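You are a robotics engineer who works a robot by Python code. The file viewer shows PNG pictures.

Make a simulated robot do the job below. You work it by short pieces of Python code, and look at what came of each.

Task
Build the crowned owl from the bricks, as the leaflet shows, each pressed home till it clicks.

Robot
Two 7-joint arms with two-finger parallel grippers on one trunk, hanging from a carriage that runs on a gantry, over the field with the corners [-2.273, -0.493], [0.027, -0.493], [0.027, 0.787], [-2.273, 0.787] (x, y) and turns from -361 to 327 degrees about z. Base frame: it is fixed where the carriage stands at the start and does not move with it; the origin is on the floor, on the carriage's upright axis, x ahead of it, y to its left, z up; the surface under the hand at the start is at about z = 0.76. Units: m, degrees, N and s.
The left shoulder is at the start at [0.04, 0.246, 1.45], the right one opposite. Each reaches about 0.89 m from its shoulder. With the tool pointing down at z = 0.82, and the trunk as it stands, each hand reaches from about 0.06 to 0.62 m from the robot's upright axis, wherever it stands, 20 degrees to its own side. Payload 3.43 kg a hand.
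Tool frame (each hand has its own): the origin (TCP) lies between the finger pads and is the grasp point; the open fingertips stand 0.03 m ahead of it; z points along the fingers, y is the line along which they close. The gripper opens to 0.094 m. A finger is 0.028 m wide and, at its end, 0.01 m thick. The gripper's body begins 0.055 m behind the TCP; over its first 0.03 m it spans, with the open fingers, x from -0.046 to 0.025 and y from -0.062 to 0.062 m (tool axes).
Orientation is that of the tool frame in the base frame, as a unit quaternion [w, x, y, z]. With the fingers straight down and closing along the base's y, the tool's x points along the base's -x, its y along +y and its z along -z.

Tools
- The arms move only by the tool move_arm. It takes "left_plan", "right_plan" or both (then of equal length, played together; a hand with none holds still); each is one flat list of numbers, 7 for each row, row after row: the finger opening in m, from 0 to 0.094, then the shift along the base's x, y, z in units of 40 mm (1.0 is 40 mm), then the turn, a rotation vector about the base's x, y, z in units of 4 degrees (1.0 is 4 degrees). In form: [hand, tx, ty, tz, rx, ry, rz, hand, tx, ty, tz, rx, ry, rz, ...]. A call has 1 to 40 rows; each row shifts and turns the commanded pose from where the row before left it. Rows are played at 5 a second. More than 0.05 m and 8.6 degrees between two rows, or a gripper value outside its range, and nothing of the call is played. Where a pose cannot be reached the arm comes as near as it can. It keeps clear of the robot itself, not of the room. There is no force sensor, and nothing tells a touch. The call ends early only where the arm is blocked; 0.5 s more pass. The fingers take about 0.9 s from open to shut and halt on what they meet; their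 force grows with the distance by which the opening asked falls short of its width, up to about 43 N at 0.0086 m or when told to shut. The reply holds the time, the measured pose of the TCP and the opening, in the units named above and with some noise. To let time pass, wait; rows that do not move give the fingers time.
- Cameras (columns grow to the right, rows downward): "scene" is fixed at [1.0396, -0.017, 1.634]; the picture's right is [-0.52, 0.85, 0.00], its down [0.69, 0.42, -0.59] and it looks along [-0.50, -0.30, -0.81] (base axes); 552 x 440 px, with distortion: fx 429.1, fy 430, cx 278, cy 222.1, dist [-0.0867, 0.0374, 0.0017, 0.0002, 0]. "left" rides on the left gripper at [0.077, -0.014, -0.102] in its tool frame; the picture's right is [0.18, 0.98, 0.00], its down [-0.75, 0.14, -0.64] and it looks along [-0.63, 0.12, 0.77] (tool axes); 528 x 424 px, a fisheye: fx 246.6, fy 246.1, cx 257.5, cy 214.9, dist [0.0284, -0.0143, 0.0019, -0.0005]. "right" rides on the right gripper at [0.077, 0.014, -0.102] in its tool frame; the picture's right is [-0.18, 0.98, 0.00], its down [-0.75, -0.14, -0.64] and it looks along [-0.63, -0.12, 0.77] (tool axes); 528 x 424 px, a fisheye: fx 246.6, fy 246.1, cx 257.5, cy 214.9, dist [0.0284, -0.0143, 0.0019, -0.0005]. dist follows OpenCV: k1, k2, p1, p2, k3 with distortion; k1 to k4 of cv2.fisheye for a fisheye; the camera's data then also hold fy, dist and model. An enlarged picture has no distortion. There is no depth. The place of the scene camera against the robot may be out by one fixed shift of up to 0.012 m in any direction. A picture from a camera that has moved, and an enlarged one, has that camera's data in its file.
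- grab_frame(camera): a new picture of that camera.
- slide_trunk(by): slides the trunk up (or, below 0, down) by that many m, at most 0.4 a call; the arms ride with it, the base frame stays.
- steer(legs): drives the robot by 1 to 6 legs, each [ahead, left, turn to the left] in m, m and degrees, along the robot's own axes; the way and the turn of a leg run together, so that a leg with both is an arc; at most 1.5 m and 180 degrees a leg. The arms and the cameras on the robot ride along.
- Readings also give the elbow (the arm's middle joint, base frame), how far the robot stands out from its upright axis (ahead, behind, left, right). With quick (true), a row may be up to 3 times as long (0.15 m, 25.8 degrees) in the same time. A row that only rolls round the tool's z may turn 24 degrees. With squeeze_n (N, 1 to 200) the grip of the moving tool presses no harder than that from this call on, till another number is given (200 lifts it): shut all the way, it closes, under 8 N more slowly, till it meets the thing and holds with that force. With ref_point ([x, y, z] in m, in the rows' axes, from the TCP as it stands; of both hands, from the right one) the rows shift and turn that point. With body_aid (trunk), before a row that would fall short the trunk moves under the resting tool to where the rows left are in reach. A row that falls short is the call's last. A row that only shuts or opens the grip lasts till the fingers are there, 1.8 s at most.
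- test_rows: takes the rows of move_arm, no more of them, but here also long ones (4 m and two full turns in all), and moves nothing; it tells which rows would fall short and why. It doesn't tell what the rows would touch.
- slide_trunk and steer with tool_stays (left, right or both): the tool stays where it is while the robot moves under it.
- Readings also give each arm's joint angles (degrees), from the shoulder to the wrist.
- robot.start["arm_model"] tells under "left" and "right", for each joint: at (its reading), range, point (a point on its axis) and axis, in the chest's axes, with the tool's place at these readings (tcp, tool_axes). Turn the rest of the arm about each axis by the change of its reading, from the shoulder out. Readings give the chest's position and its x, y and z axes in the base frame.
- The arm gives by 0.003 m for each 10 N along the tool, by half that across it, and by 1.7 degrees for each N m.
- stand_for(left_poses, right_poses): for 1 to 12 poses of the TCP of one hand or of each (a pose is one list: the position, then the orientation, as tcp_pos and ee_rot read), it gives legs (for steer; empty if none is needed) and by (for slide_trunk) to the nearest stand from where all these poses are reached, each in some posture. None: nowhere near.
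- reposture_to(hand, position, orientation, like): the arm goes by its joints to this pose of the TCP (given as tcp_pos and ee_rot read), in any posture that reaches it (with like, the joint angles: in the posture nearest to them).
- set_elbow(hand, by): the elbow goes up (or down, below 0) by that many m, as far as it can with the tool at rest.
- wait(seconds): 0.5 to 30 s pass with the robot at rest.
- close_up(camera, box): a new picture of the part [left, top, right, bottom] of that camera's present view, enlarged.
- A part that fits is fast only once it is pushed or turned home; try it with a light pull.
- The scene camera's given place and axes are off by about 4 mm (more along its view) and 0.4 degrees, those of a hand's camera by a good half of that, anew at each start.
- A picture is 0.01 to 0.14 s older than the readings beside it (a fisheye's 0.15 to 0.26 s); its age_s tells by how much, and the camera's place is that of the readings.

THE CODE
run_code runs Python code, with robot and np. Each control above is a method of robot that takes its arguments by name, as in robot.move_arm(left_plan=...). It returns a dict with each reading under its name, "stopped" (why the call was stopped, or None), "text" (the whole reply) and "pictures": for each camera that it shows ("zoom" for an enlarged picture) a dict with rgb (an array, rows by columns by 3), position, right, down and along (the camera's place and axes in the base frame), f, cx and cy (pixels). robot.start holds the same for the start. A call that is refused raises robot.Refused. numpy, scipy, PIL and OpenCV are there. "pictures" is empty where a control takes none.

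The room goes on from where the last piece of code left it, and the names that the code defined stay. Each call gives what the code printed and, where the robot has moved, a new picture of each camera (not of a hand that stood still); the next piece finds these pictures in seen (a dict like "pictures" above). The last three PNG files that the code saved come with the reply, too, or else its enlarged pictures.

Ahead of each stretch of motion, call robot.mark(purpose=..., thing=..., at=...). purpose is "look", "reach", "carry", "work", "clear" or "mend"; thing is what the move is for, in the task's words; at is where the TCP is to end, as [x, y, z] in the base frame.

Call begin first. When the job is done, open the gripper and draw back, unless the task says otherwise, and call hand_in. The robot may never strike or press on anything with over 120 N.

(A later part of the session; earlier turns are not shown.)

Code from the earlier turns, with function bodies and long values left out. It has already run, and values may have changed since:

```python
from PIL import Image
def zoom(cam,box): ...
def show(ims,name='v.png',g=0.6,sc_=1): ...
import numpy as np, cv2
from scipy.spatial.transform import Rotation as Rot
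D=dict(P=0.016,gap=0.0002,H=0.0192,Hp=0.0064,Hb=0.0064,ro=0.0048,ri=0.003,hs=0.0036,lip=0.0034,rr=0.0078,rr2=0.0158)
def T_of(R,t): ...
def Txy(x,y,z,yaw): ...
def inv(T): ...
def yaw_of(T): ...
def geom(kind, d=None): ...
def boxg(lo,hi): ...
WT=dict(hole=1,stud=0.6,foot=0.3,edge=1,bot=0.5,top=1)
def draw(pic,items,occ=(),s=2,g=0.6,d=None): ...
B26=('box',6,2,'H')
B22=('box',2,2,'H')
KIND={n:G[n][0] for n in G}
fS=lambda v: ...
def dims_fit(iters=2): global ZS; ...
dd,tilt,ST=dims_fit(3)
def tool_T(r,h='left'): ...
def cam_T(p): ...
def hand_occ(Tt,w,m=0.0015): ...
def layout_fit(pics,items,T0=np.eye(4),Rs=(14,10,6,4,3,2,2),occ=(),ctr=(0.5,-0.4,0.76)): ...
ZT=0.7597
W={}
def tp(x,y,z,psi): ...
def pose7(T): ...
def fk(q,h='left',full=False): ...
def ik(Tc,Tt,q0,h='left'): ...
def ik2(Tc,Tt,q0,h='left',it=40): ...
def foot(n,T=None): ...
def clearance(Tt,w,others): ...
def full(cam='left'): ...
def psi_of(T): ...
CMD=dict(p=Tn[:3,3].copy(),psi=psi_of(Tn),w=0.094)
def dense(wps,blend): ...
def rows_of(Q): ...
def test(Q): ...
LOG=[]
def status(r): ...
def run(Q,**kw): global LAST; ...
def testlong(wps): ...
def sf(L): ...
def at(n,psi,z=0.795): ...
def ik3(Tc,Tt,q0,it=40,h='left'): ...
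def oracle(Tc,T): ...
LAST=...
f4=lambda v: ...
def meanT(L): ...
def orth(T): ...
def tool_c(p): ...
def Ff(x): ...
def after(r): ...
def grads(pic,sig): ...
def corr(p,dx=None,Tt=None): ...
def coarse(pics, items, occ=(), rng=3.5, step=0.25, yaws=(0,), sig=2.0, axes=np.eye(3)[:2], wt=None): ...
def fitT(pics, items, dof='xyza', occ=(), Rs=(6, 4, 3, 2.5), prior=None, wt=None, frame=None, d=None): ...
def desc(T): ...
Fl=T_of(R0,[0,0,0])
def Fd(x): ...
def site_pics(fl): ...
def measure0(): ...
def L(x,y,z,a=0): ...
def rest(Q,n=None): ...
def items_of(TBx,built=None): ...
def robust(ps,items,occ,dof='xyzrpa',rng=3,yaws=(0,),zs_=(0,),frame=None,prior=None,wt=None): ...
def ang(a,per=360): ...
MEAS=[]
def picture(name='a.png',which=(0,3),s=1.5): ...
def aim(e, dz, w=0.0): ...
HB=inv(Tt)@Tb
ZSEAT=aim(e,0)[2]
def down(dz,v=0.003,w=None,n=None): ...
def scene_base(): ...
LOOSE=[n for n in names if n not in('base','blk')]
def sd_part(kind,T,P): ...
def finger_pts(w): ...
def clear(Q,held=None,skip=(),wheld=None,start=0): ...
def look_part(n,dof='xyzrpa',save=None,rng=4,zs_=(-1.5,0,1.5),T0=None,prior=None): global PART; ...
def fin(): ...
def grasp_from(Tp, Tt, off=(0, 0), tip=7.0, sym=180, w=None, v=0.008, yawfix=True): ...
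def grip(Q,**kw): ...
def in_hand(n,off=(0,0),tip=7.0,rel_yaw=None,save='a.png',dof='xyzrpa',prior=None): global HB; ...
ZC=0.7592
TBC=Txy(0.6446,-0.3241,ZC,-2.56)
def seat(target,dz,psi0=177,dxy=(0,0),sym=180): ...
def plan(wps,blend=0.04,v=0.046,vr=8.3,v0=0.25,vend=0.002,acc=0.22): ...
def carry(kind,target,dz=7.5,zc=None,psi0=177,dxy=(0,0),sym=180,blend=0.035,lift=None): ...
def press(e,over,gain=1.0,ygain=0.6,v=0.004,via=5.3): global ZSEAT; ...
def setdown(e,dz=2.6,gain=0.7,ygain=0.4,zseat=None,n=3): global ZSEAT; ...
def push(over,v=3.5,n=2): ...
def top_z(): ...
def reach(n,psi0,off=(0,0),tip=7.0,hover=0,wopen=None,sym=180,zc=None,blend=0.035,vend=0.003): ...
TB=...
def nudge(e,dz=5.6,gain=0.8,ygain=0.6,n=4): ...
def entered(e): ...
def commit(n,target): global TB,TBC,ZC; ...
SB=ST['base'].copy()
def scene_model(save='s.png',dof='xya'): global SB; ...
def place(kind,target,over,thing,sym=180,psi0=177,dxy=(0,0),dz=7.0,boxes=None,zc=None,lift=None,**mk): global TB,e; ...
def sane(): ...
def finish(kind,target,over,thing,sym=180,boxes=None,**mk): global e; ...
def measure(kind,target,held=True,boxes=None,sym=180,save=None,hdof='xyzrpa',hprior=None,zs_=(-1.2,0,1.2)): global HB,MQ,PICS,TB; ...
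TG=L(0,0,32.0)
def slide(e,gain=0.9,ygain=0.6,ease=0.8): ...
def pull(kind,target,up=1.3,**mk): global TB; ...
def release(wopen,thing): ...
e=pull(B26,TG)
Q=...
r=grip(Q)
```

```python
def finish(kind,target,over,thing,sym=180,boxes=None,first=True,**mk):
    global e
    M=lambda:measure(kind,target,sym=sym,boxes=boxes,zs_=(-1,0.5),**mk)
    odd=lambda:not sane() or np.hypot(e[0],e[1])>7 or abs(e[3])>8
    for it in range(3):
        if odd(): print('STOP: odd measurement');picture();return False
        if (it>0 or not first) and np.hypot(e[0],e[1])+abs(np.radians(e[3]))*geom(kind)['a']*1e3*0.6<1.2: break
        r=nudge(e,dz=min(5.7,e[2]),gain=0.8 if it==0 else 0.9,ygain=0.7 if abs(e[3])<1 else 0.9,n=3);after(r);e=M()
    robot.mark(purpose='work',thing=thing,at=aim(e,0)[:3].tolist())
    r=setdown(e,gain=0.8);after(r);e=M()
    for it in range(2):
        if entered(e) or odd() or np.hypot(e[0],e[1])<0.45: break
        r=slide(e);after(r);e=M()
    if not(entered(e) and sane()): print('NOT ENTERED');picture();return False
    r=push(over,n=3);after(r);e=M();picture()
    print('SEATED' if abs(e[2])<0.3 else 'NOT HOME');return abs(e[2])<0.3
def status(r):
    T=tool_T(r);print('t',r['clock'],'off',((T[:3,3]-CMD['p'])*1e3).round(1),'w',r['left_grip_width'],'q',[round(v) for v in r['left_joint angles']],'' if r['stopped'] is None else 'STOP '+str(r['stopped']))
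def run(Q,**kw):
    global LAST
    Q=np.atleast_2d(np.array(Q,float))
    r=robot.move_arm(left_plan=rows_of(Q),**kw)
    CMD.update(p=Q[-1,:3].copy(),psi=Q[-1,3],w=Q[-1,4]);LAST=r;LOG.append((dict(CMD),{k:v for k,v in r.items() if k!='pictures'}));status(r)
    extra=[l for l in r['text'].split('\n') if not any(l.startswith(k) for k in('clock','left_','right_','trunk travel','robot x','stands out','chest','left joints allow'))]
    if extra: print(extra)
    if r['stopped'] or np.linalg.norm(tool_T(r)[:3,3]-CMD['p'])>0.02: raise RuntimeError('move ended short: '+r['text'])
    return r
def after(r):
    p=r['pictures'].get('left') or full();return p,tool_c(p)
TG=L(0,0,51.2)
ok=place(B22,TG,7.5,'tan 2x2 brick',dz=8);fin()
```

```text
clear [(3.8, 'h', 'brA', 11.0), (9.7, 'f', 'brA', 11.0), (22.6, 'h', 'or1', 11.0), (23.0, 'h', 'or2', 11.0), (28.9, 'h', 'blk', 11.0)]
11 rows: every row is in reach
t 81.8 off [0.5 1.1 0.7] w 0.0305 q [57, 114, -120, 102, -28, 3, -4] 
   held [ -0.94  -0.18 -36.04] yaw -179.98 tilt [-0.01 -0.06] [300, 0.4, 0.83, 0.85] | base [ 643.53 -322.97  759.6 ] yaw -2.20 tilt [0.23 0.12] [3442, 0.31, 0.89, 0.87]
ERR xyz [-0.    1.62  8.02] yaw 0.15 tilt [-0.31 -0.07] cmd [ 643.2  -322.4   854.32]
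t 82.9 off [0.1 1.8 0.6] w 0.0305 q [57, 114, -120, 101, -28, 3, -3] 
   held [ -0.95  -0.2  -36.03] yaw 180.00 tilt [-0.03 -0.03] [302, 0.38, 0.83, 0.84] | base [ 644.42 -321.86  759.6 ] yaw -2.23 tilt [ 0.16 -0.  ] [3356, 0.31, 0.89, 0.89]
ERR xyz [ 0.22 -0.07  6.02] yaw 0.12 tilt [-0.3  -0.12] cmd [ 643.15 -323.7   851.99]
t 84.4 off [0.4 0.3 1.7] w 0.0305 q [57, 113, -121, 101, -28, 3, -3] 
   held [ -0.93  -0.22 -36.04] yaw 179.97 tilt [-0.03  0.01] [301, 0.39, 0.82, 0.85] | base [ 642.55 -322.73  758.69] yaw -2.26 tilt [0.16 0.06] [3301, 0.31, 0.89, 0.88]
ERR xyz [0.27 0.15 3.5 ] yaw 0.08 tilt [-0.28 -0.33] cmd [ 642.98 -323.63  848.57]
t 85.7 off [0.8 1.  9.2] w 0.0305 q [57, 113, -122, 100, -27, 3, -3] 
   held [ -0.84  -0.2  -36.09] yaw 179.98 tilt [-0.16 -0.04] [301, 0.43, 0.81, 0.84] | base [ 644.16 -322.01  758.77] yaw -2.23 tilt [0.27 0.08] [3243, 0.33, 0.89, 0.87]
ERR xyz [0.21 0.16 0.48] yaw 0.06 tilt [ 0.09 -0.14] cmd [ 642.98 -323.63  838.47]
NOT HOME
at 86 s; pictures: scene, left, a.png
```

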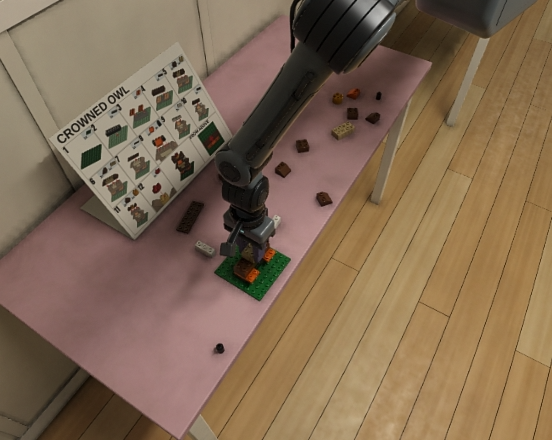

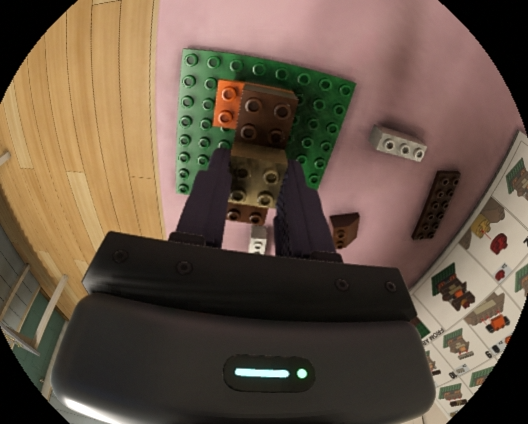

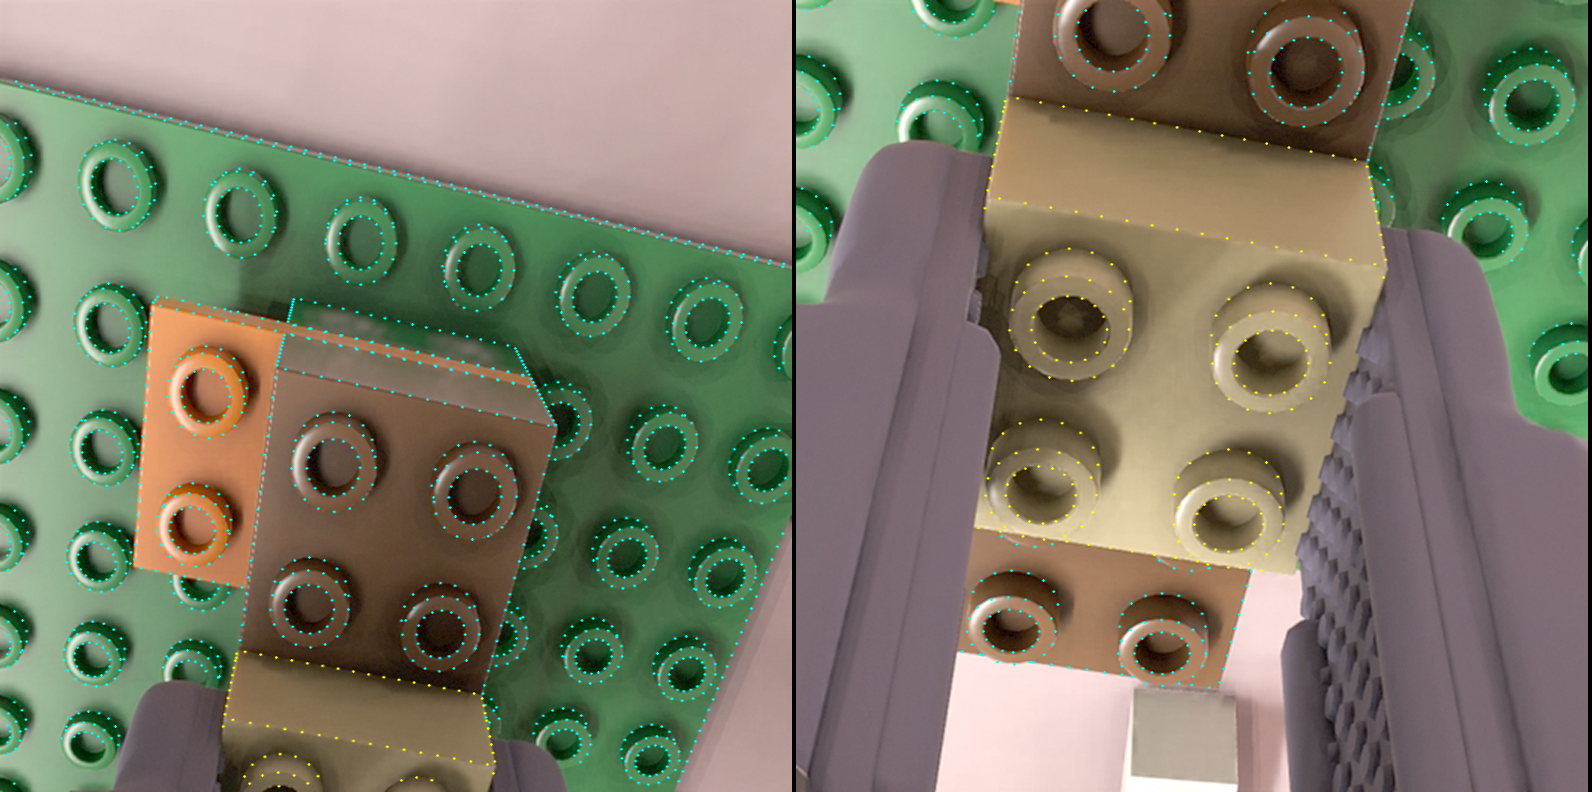

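```python
r=push(10.5,n=3);e=measure(B22,TG,zs_=(-1,0.5))
# the same with the in-hand pose taken with box edges only
ps,occ,Tb,kind=PICS
for wt in(dict(edge=1,bot=1),dict(hole=1),dict(stud=1,hole=1)):
    G,i=fitT(ps,[(B22,Tb)],'xyza',occ,wt=wt,Rs=(4,3,2.5));print(wt,desc(inv(TB@TG)@G@Tb),i['n'],i['med'],i['sd'])
Image.fromarray(np.zeros((8,8,3),np.uint8)).save('n.png');fin()
```

```text
t 86.6 off [ 0.9  1.  12.2] w 0.0305 q [57, 113, -122, 100, -27, 3, -3] 
   held [ -0.83  -0.19 -36.09] yaw 179.99 tilt [-0.15 -0.07] [301, 0.44, 0.81, 0.84] | base [ 644.21 -322.    758.81] yaw -2.23 tilt [0.28 0.08] [3245, 0.32, 0.9, 0.87]
ERR xyz [0.21 0.15 0.46] yaw 0.07 tilt [ 0.09 -0.12] cmd [ 642.98 -323.63  835.47]
{'edge': 1, 'bot': 1} [0.31 0.17 0.75] yaw 0.04 tilt [ 0.09 -0.12] 125 0.24 [0.07, 0.04, 0.14, 2.35]
{'hole': 1} [-0.12  0.06 -0.14] yaw -0.09 tilt [ 0.09 -0.12] 64 0.31 [0.17, 0.04, 0.27, 2.53]
{'stud': 1, 'hole': 1} [-0.14  0.06 -0.17] yaw -0.05 tilt [ 0.09 -0.12] 133 0.26 [0.12, 0.03, 0.19, 1.81]
at 87 s; pictures: scene, n.png
```

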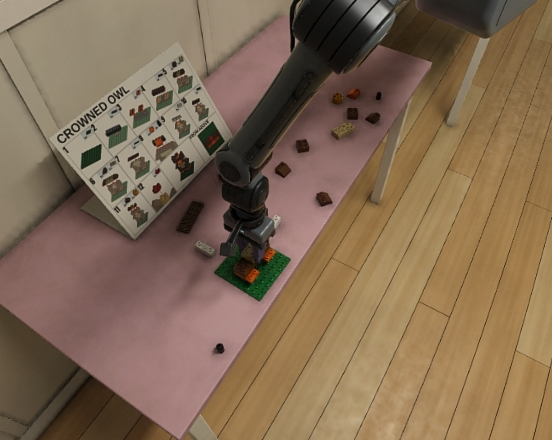

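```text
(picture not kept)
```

```python
WT.update(edge=0.5,top=0.7,bot=0.3,stud=0.8);D['gap']=0.00027
commit('t22',TG)
r=release(0.046,'tan 2x2 brick')
def fetch(n,psi0,thing,off=(0,0),tip=7.0,wopen=0.048,sym=180,rel_yaw=None,**kw):
    Q=reach(n,psi0,off=off,tip=tip,wopen=wopen,sym=sym,**kw)
    robot.mark(purpose='reach',thing=thing,at=Q[-1,:3].tolist())
    if 'every row' not in test(Q): return False
    r=grip(Q);after(r);in_hand(n,off=off,tip=tip,rel_yaw=rel_yaw,save=None)
    p,occ=PART;im=draw(p,[(KIND[n],tool_c(full())@HB)],s=1.3,g=0.55,occ=occ)
    z=scene_model(save=None);its=items_of(SB)
    show([im,draw(z,its[1:],occ=[(geom(k),T) for k,T in its],s=1.55,g=0.6)],'a.png',g=1);return True
fetch('b22a',134,'brown 2x2 brick',off=(2.5,0),sym=90);fin()
```

```text
base in cmd [ 643.82 -323.48  758.68] -2.23
t 87.9 off [ 1.  -1.3  0.7] w 0.0459 q [57, 112, -122, 100, -27, 3, -3] 
clear [(8.3, 'f', 'b22a', 14.9), (10.9, 'f', 't22', 1.5), (28.8, 'f', 'brA', 1.5), (47.2, 'f', 'or2', 1.5), (49.5, 'f', 'or1', 1.5)]
15 rows: every row is in reach
t 92.1 off [ 1.4 -1.8 -1.7] w 0.0305 q [54, 64, -106, 120, -51, -37, 13] 
b22a [ 246.22 -415.46  759.22] yaw 43.53 tilt [ 0.17 -0.07] {'n': 192, 'med': 0.34, 'inl': 0.88, 'score': 0.78, 'sd': [0.09, 0.11, 0.13, 2.19, 3.83, 1.99]} 
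   vs map [-1.1  0.8 -0.5]  in tool [  3.65  -0.06 -35.03] yaw -90.22 tilt [-0.15  0.02]
scene: base moved [-0.9   2.23  0.  ] yaw 0.68 -> [ 643.4 -322.8  759.7] {'n': 3152, 'med': 0.18, 'inl': 0.95}
at 92 s; pictures: scene, left, a.png
```

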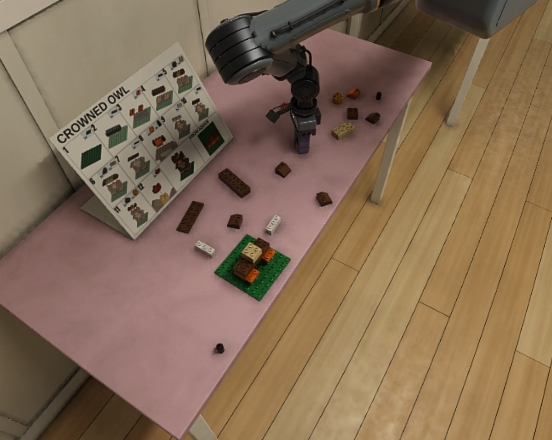

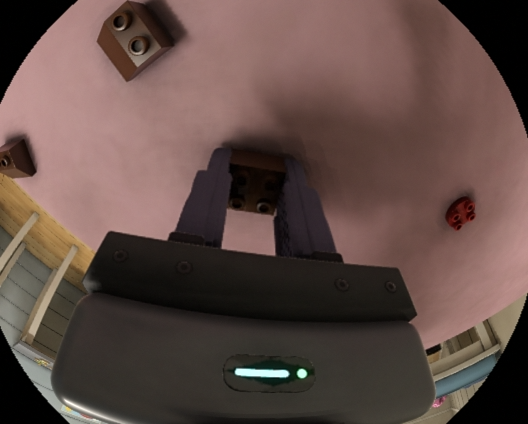

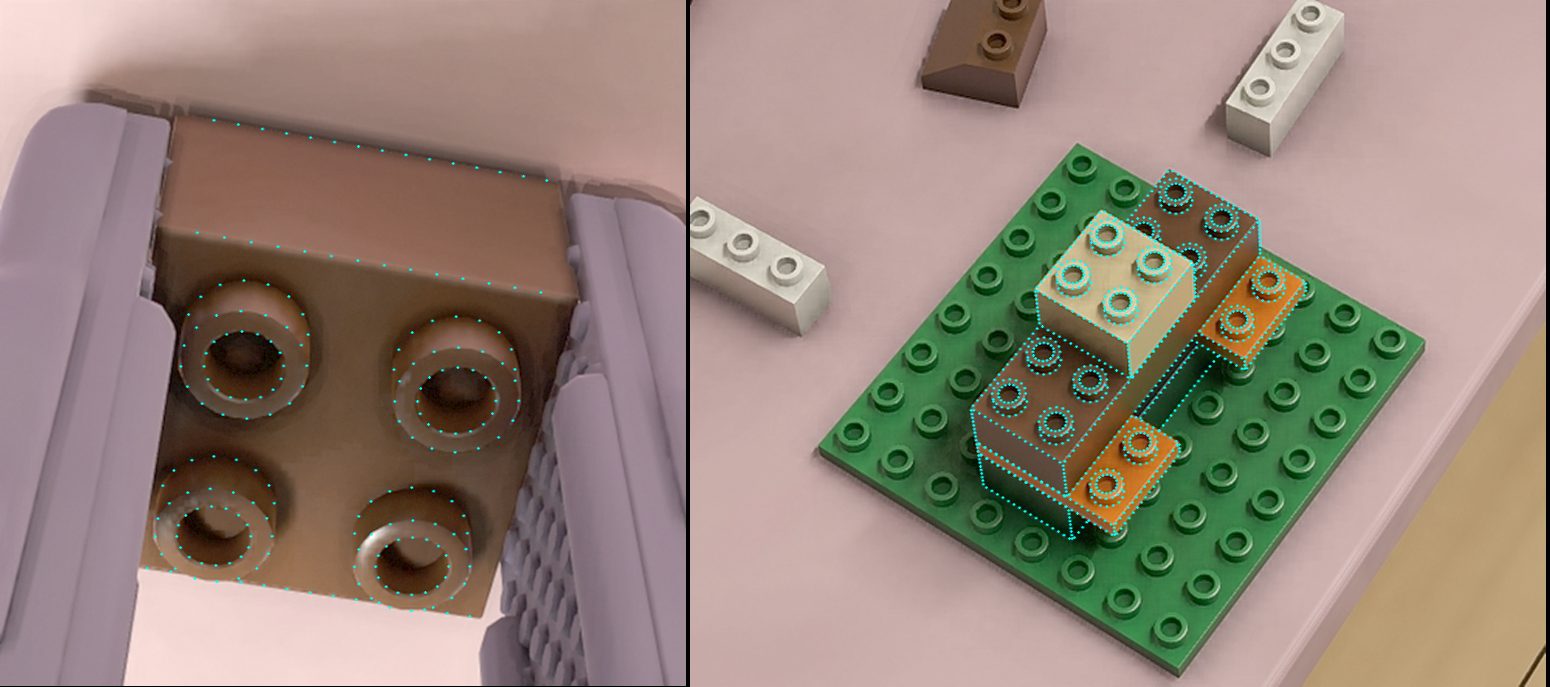

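```python
TG=L(32,0,51.2)
ok=place(B22,TG,9,'brown 2x2 brick',dz=8,sym=90,dxy=(3,0));fin()
```

```text
clear [(2.4, 'h', 't22', 13.8), (4.1, 'h', 'brA', 16.0), (8.1, 'f', 't22', 14.4), (9.1, 'f', 'brA', 16.0), (23.2, 'h', 'or1', 16.0)]
16 rows: every row is in reach
t 96.4 off [-1.5  1.   0.4] w 0.0305 q [58, 113, -122, 94, -28, 9, -6] 
   held [  3.51  -0.1  -34.92] yaw -90.11 tilt [0.02 0.03] [223, 0.3, 0.89, 0.85] | base [ 643.41 -322.41  759.27] yaw -2.25 tilt [0.04 0.16] [2279, 0.31, 0.89, 0.85]
ERR xyz [1.37 0.59 7.87] yaw 0.14 tilt [-0.05 -0.11] cmd [ 682.44 -325.03  852.95]
t 97.5 off [-0.6  0.1 -0.6] w 0.0305 q [58, 112, -122, 93, -28, 9, -6] 
   held [  3.5   -0.1  -34.89] yaw -90.12 tilt [0.   0.04] [222, 0.32, 0.89, 0.85] | base [ 643.48 -322.13  759.1 ] yaw -2.20 tilt [0.13 0.18] [2209, 0.31, 0.89, 0.86]
ERR xyz [ 1.17 -0.56  5.24] yaw 0.13 tilt [-0.03 -0.11] cmd [ 681.32 -325.47  850.78]
t 98.6 off [ 1.7  0.9 -0.1] w 0.0305 q [58, 112, -122, 93, -27, 9, -6] 
   held [  3.5  -0.1 -34.9] yaw -90.11 tilt [0.03 0.02] [226, 0.31, 0.89, 0.84] | base [ 643.75 -322.25  760.01] yaw -2.27 tilt [0.16 0.17] [2228, 0.31, 0.89, 0.86]
ERR xyz [1.41 0.86 5.2 ] yaw 0.14 tilt [-0.05 -0.1 ] cmd [ 680.29 -324.93  850.78]
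t 99.7 off [ 1.8  1.6 -0.1] w 0.0305 q [58, 112, -122, 94, -28, 8, -6] 
   held [  3.5   -0.1  -34.92] yaw -90.10 tilt [0.03 0.03] [224, 0.3, 0.88, 0.85] | base [ 644.43 -322.75  758.49] yaw -2.17 tilt [0.09 0.11] [2219, 0.32, 0.88, 0.85]
ERR xyz [ 0.66 -0.76  5.14] yaw -0.35 tilt [-0.05 -0.11] cmd [ 678.99 -325.66  850.78]
t 101.2 off [-0.2  0.4  0.9] w 0.0305 q [58, 112, -122, 94, -27, 8, -6] 
   held [  3.5   -0.1  -34.92] yaw -90.11 tilt [0.03 0.05] [226, 0.31, 0.88, 0.84] | base [ 643.66 -323.16  758.81] yaw -2.61 tilt [0.01 0.2 ] [2222, 0.31, 0.88, 0.83]
ERR xyz [0.04 0.02 3.59] yaw 0.02 tilt [-0.05 -0.15] cmd [ 678.49 -325.02  848.24]
t 102.7 off [ 0.6 -0.5  7.4] w 0.0305 q [58, 111, -123, 93, -26, 9, -6] 
   held [  3.75  -0.07 -35.12] yaw -90.12 tilt [-0.22  0.02] [225, 0.24, 0.89, 0.82] | base [ 643.67 -323.29  758.95] yaw -2.60 tilt [0.31 0.17] [2155, 0.32, 0.88, 0.84]
ERR xyz [-0.24 -0.03 -0.24] yaw 0.02 tilt [ 0.23 -0.08] cmd [ 678.49 -325.02  836.64]
SEATED
at 103 s; pictures: scene, left, a.png
```

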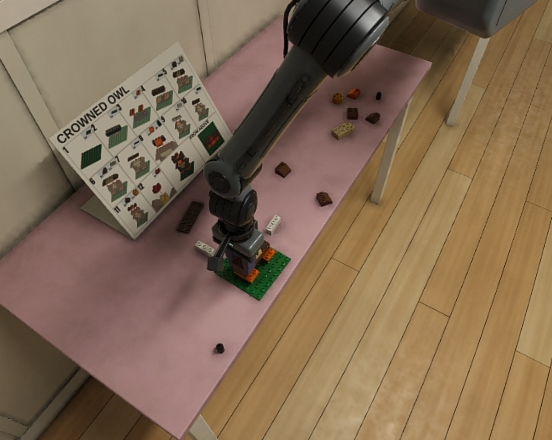

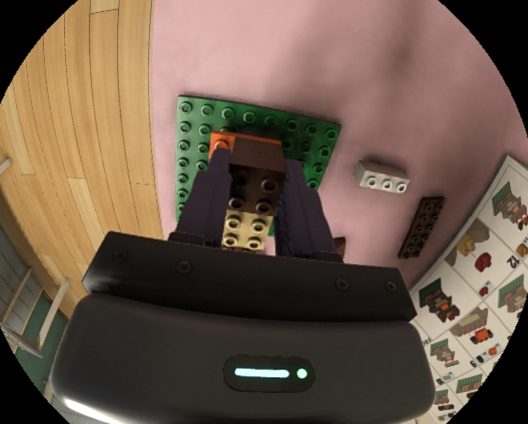

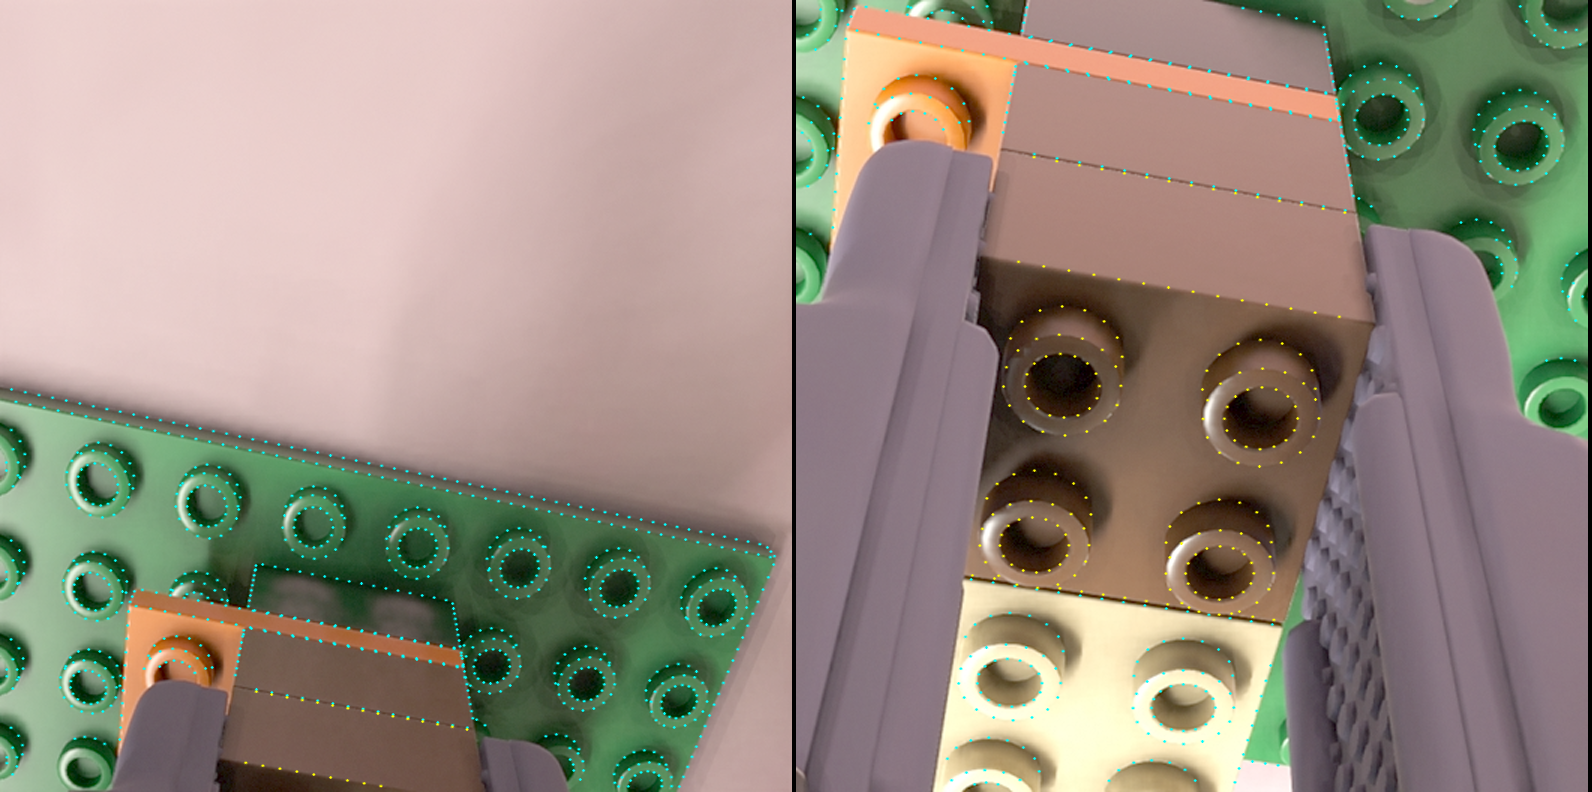

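```python
def finish(kind,target,over,thing,sym=180,boxes=None,first=True,**mk):
    global e
    M=lambda:measure(kind,target,sym=sym,boxes=boxes,zs_=(-1,0.5),**mk)
    odd=lambda:not sane() or np.hypot(e[0],e[1])>7 or abs(e[3])>8
    for it in range(2):
        if odd(): print('STOP: odd measurement');picture();return False
        if (it>0 or not first) and np.hypot(e[0],e[1])+abs(np.radians(e[3]))*geom(kind)['a']*1e3*0.6<1.6: break
        r=nudge(e,dz=min(5.9-0.4*it,e[2]),gain=0.8,ygain=0.7 if abs(e[3])<1 else 0.9,n=3);after(r);e=M()
    robot.mark(purpose='work',thing=thing,at=aim(e,0)[:3].tolist())
    r=setdown(e,gain=0.75);after(r);e=M()
    for it in range(2):
        if entered(e) or odd() or np.hypot(e[0],e[1])<0.45: break
        r=slide(e);after(r);e=M()
    if not(entered(e) and sane()): print('NOT ENTERED');picture();return False
    r=push(over,n=3);after(r);e=M();picture()
    print('SEATED' if abs(e[2])<0.3 else 'NOT HOME');return abs(e[2])<0.3
commit('b22a',TG)
r=release(0.046,'brown 2x2 brick')
fetch('b22b',120,'brown 2x2 brick',off=(-3,0),sym=90);fin()
```

```text
base in cmd [ 642.77 -323.35  759.32] -2.6
t 103.8 off [-0.3 -1.1  2.1] w 0.0457 q [58, 111, -123, 93, -26, 8, -5] 
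clear [(8.3, 'f', 'b22b', 19.9), (13.0, 'f', 'b22a', 1.5), (13.5, 'f', 't22', 1.5), (13.8, 'f', 't24', 19.9), (24.0, 'f', 'sl4', 19.9)]
20 rows: every row is in reach
t 109.1 off [ 1.3 -2.  -0. ] w 0.0302 q [66, 16, -121, 113, -63, -35, 48] 
b22b [  46.32 -355.06  759.74] yaw 29.84 tilt [-0.12  0.18] {'n': 223, 'med': 0.45, 'inl': 0.68, 'score': 0.8, 'sd': [0.07, 0.11, 0.13, 2.58, 3.12, 1.95]} 
   vs map [2.  0.4 0. ]  in tool [ -1.01  -0.09 -36.25] yaw -90.03 tilt [ 0.18 -0.21]
scene: base moved [-2.65  0.79  0.  ] yaw 0.81 -> [ 641.7 -324.2  759.7] {'n': 3170, 'med': 0.19, 'inl': 0.94}
at 109 s; pictures: scene, left, a.png
```

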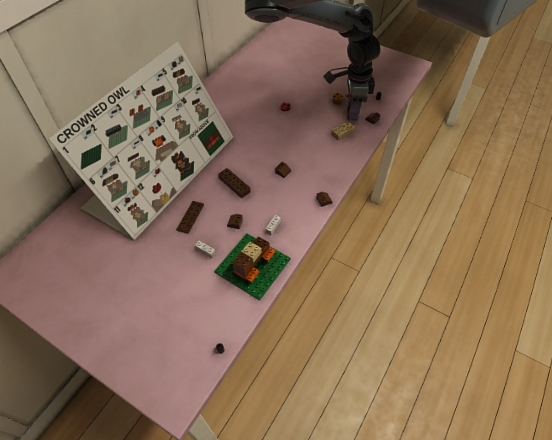

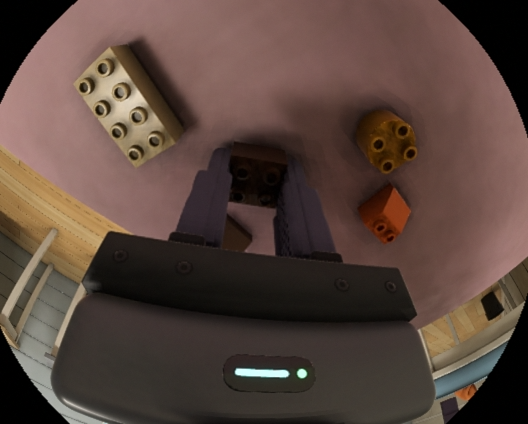

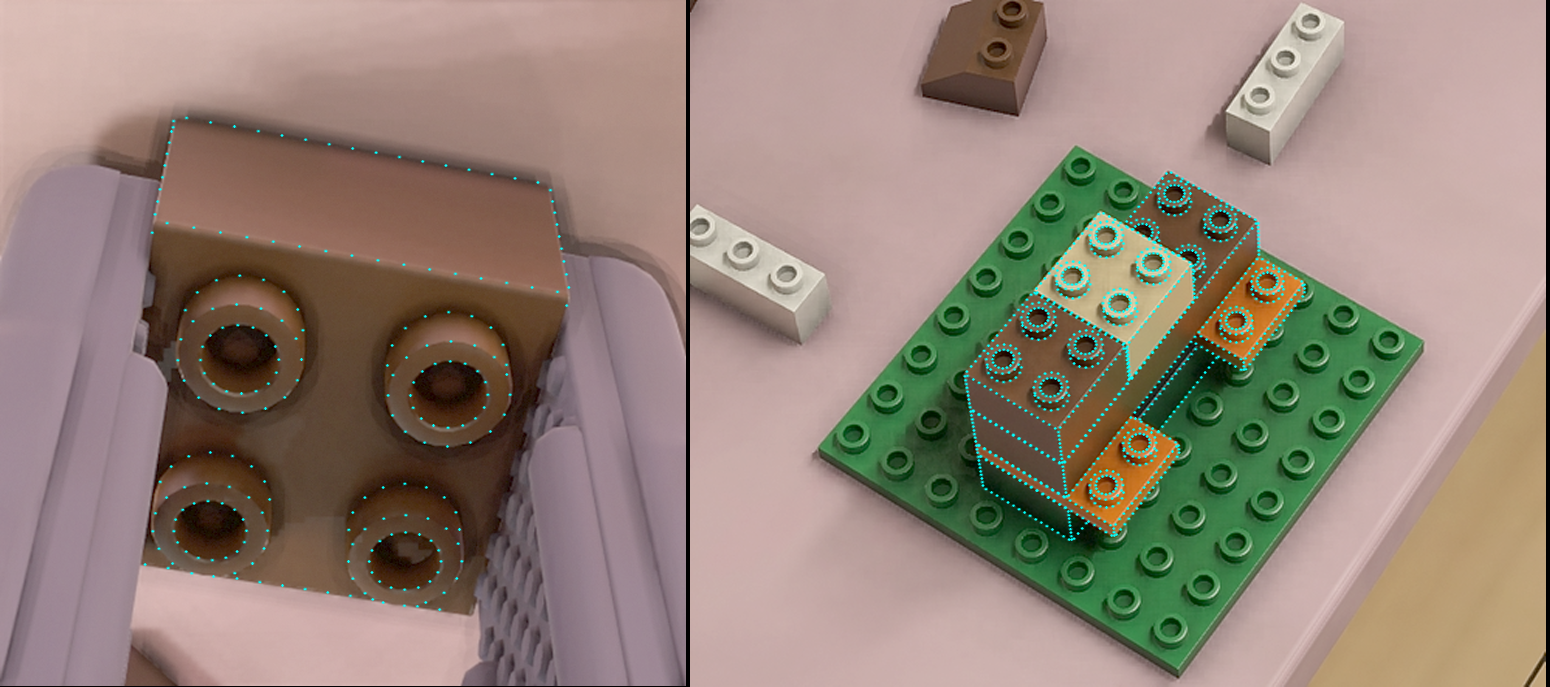

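```python
def sync():
    global TBC,TB
    d=SB[:3,3]-ST['base'][:3,3];p=W['base'][:3,3]+d;a=yaw_of(W['base'])+yaw_of(SB)-yaw_of(ST['base'])-0.15
    TBC=Txy(p[0],p[1],ZC,a);TB=Txy(p[0],p[1],ZT,a)
sync()
TG=L(-32,0,51.2)
ok=place(B22,TG,9,'brown 2x2 brick',dz=8,sym=90,dxy=(-3.8,0),boxes=([200,10,330,140],[110,40,240,170],[280,60,410,190],[205,115,315,225]));fin()
```

```text
clear [(3.3, 'h', 'brA', 19.0), (4.3, 'h', 't22', 18.0), (7.1, 'f', 't22', 19.0), (9.9, 'f', 'brA', 19.0), (20.5, 'f', 't24', 0.0)]
19 rows: every row is in reach
t 114.0 off [1.5 1.5 1.1] w 0.0302 q [71, 119, -126, 107, -37, -5, -6] 
   held [ -0.39  -0.03 -36.71] yaw -90.08 tilt [-0.49 -0.19] [243, 0.31, 0.82, 0.76] | base [ 641.81 -323.78  759.39] yaw -2.07 tilt [0.13 0.07] [4046, 0.36, 0.89, 0.87]
ERR xyz [-3.78  1.37  7.91] yaw -0.38 tilt [ 0.09 -0.08] cmd [ 604.88 -322.95  854.47]
t 115.1 off [ 1.1 -0.3  0.3] w 0.0302 q [71, 118, -126, 106, -37, -4, -6] 
   held [ -0.43  -0.1  -36.63] yaw -90.12 tilt [-0.51 -0.06] [219, 0.34, 0.8, 0.76] | base [ 642.74 -324.37  758.41] yaw -2.16 tilt [0.18 0.1 ] [4037, 0.36, 0.88, 0.88]
ERR xyz [-1.09 -0.38  6.85] yaw 0.07 tilt [0.52 0.06] cmd [ 607.86 -324.16  852.46]
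t 116.6 off [ 0.4 -0.2  1.9] w 0.0302 q [72, 118, -127, 106, -36, -4, -6] 
   held [ -0.68  -0.27 -36.33] yaw -90.23 tilt [-0.36  0.27] [227, 0.38, 0.79, 0.72] | base [ 642.64 -324.37  758.93] yaw -2.06 tilt [0.06 0.21] [3953, 0.37, 0.87, 0.87]
ERR xyz [-0.03  0.21  3.49] yaw -0.16 tilt [ 0.41 -0.29] cmd [ 608.69 -323.9   848.21]
t 118.1 off [ 1.3  0.  10.7] w 0.0302 q [72, 117, -128, 105, -35, -4, -5] 
   held [ -1.26  -0.69 -35.57] yaw -90.52 tilt [-0.18  1.16] [226, 0.59, 0.73, 0.79] | base [ 642.56 -324.01  758.59] yaw -2.00 tilt [0.15 0.12] [3831, 0.37, 0.87, 0.87]
ERR xyz [0.57 0.58 0.86] yaw -0.42 tilt [ 0.27 -1.31] cmd [ 608.69 -323.9   836.61]
NOT HOME
at 118 s; pictures: scene, left, a.png
```

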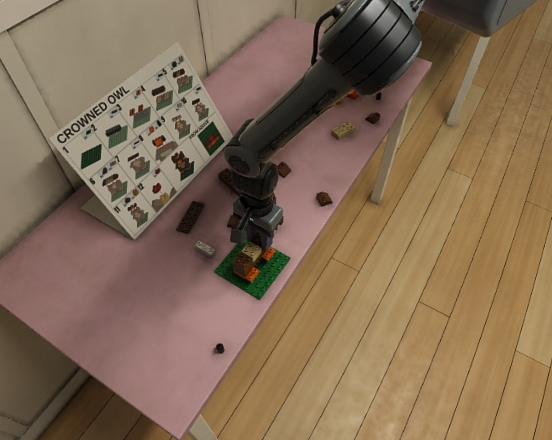

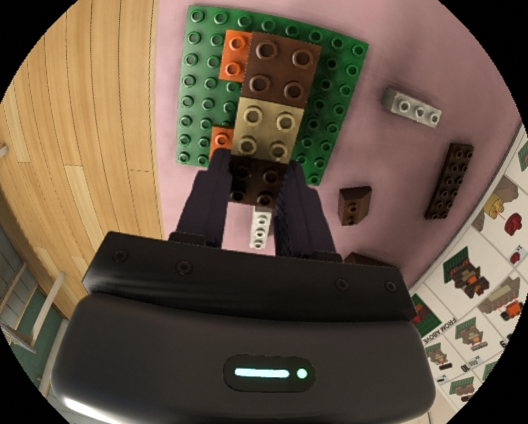

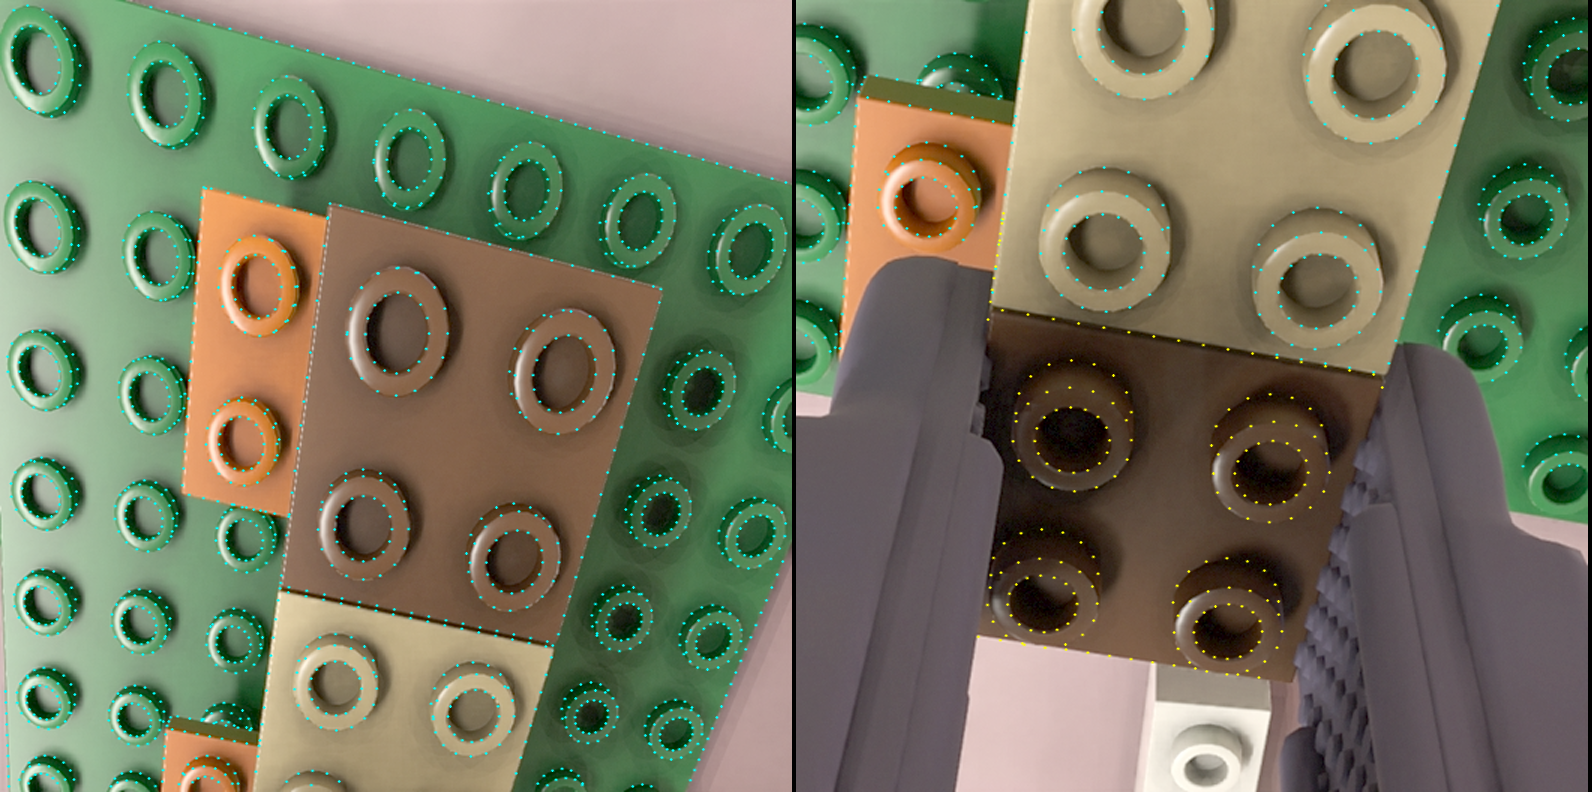

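```python
def measure(kind,target,boxes=None,sym=180,save=None,hdof='z',hprior=None,zs_=(-1.2,0,1.2)):
    global HB,TB,PICS,MQ
    fl=full();Tt=tool_c(fl)
    zs=[zoom('left',b) for b in(boxes or BOX)];ps=[corr(z) for z in zs]
    occ=hand_occ(Tt,LAST['left_grip_width'],0.001);Tb=Tt@HB
    oc2=occ+[(geom(kind),Tb)]
    G,i2=robust(ps,items_of(TB),oc2,zs_=zs_,rng=3.9);TB=G@TB
    nb=[(boxg((-geom(k)['a']-0.0008,-geom(k)['b']-0.0008,0),(geom(k)['a']+0.0008,geom(k)['b']+0.0008,geom(k)['H'])),T) for k,T in items_of(TB) if T[2,3]>Tb[2,3]-0.014]
    Fr=T_of((Tt@Fl)[:3,:3],Tb[:3,3])
    G,i1=fitT(ps,[(kind,Tb)],hdof,occ+nb,Rs=(6,4,3,2.5),prior=hprior,frame=Fr,wt=dict(WT,bot=0.0,foot=0.1));Tb=G@Tb
    if hdof!='z' or abs(i1['x'][0])>0.25: HB=inv(Tt)@Tb
    E=inv(TB@target)@Tb;rel=inv(TB)@Tb
    e=np.r_[(rel[:3,3]-target[:3,3])*1e3,ang(yaw_of(E),sym)];MQ=(i1,i2)
    print('   held',desc(inv(Tt@Fl)@Tb),[i1[k] for k in('x','n','med','inl')],'| base',desc(TB),[i2[k] for k in('n','med','inl','score')])
    print('ERR xyz',e[:3].round(2),'yaw %.2f'%e[3],'tilt',np.degrees(rel[:2,2]).round(2),'cmd',(CMD['p']*1e3).round(2))
    MEAS.append(dict(cmd=dict(CMD),Tt=Tt,TB=TB.copy(),HB=HB.copy(),e=e));PICS=(ps,occ,Tb,kind)
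    if save: picture(save)
    return e
BOXM=([200,40,330,170],[100,40,230,170],[290,60,420,190],[205,130,315,240])
BOXN=([200,10,330,140],[110,40,240,170],[280,60,410,190],[205,115,315,225])
BOXP=([200,70,330,200],[120,70,250,200],[280,80,410,210],[205,135,315,245])
BOX=BOXN
HB=MEAS[-4]['HB']
e=measure(B22,TG,zs_=(0,),save='a.png');fin()
```

```text
held [ -0.39  -0.03 -36.7 ] yaw -90.08 tilt [-0.49 -0.19] [[0.01], 182, 0.3, 0.83] | base [ 642.56 -324.01  758.6 ] yaw -2.00 tilt [0.15 0.12] [3844, 0.38, 0.87, 0.89]
ERR xyz [-0.3  -0.08 -0.28] yaw -89.97 tilt [0.58 0.03] cmd [ 608.69 -323.9   836.61]
at 118 s; pictures: a.png
```

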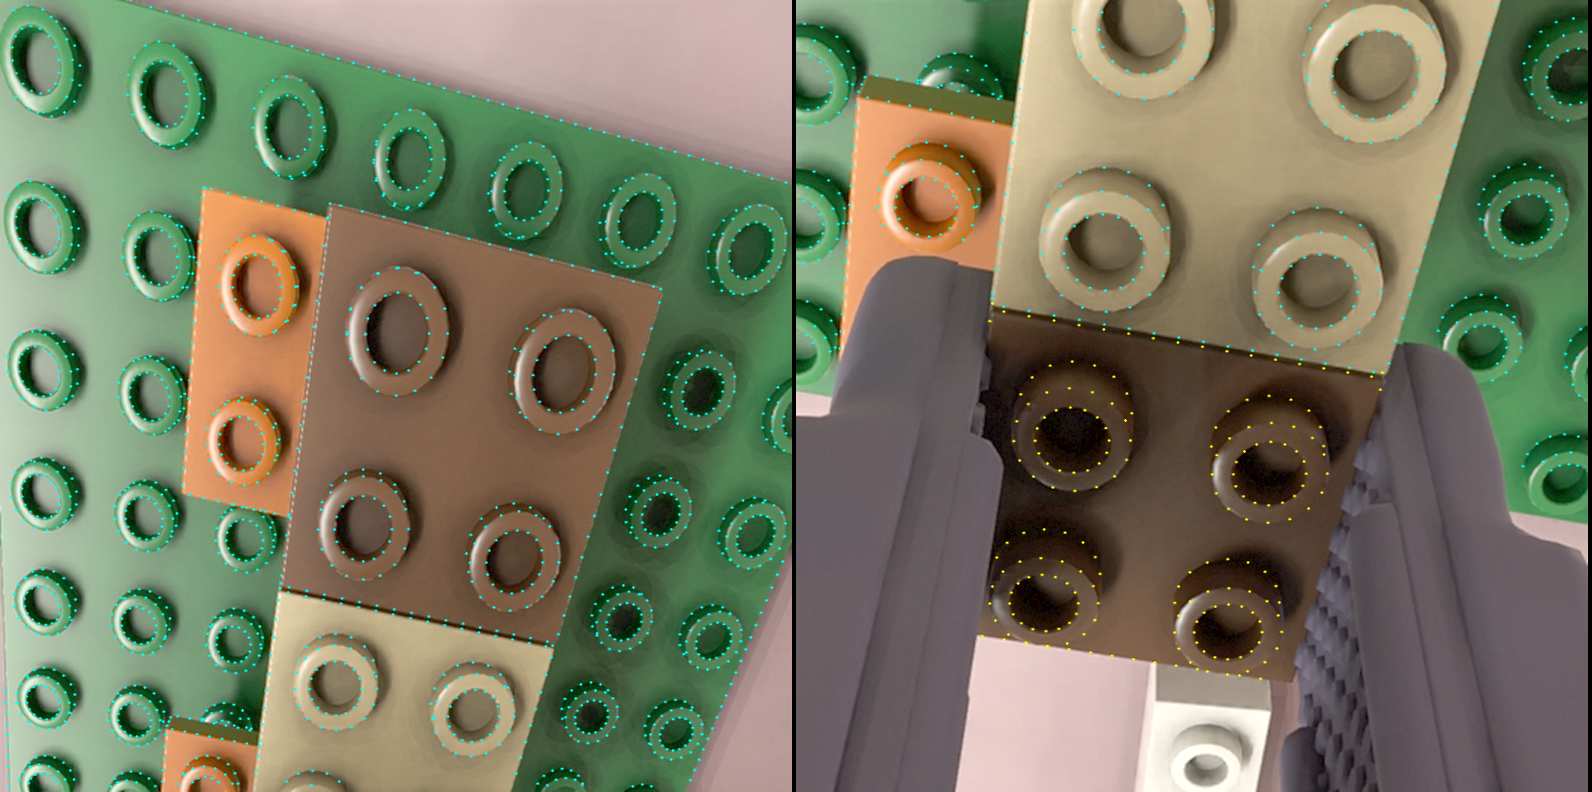

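```python
TILT=T_of(Rot.from_rotvec(np.radians([0.15,-0.15,0])).as_matrix(),[0,0,0])
def in_hand(n,off=(0,0),tip=7.0,rel_yaw=None,save='a.png',dof='xyza',prior=None):
    global HB
    Tt=tool_c(full());ry=rel_yaw if rel_yaw is not None else round(ang(yaw_of(W[n])-CMD['psi'])/90)*90
    T0=Tt@Fl@L(off[0],off[1],-30-tip,0)@TILT@L(0,0,0,ry)
    T,Tt=look_part(n,dof=dof,save=save,rng=3.6,T0=T0,prior=prior);HB=inv(Tt)@T
    if n in LOOSE: LOOSE.remove(n)
def place(kind,target,over,thing,sym=180,psi0=177,dxy=(0,0),dz=8.0,zc=None,lift=None,hdof='xyza',**mk):
    global TB,e
    sync();robot.mark(purpose='carry',thing=thing,at=seat(target,0,psi0,sym=sym)[:3].tolist())
    Q=carry(kind,target,dz=dz,psi0=psi0,dxy=dxy,sym=sym,zc=zc,lift=lift)
    if 'every row' not in test(Q): return False
    r=run(rest(Q,4));after(r)
    e=measure(kind,target,sym=sym,zs_=(-1.5,0,1.5),hdof=hdof,hprior=[dict(x=0.2,y=0.2,z=0.15,a=5,p=10,r=10)[c] for c in hdof],**mk)
    return finish(kind,target,over,thing,sym,**mk)
commit('b22b',TG)
r=release(0.046,'brown 2x2 brick')
fetch('t24',157,'tan 2x4 brick');fin()
```

```text
base in cmd [ 641.06 -325.    757.7 ] -2.0
t 119.0 off [ 1.9 -1.4  0.4] w 0.046 q [71, 117, -128, 105, -35, -4, -5] 
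clear [(8.3, 'f', 't24', 16.9), (11.9, 'f', 'b22b', 1.5), (18.1, 'f', 't22', 1.5), (28.7, 'f', 'brA', 1.5), (45.9, 'f', 'b22a', 1.5)]
17 rows: every row is in reach
t 123.9 off [-1.1  0.1 -0.9] w 0.0306 q [60, 34, -118, 121, -61, -44, 72] 
t24 [ 129.71 -344.95  758.74] yaw -22.70 tilt [0.06 0.27] {'n': 402, 'med': 0.41, 'inl': 0.81, 'score': 0.82, 'sd': [0.05, 0.02, 0.09, 0.83]} 
   vs map [ 1.3  1.2 -1. ]  in tool [ -1.45  -0.02 -35.14] yaw 179.91 tilt [-0.15 -0.15]
scene: base moved [-2.88  0.18  0.  ] yaw 0.98 -> [ 641.4 -324.8  759.7] {'n': 3236, 'med': 0.2, 'inl': 0.94}
at 124 s; pictures: scene, left, a.png
```

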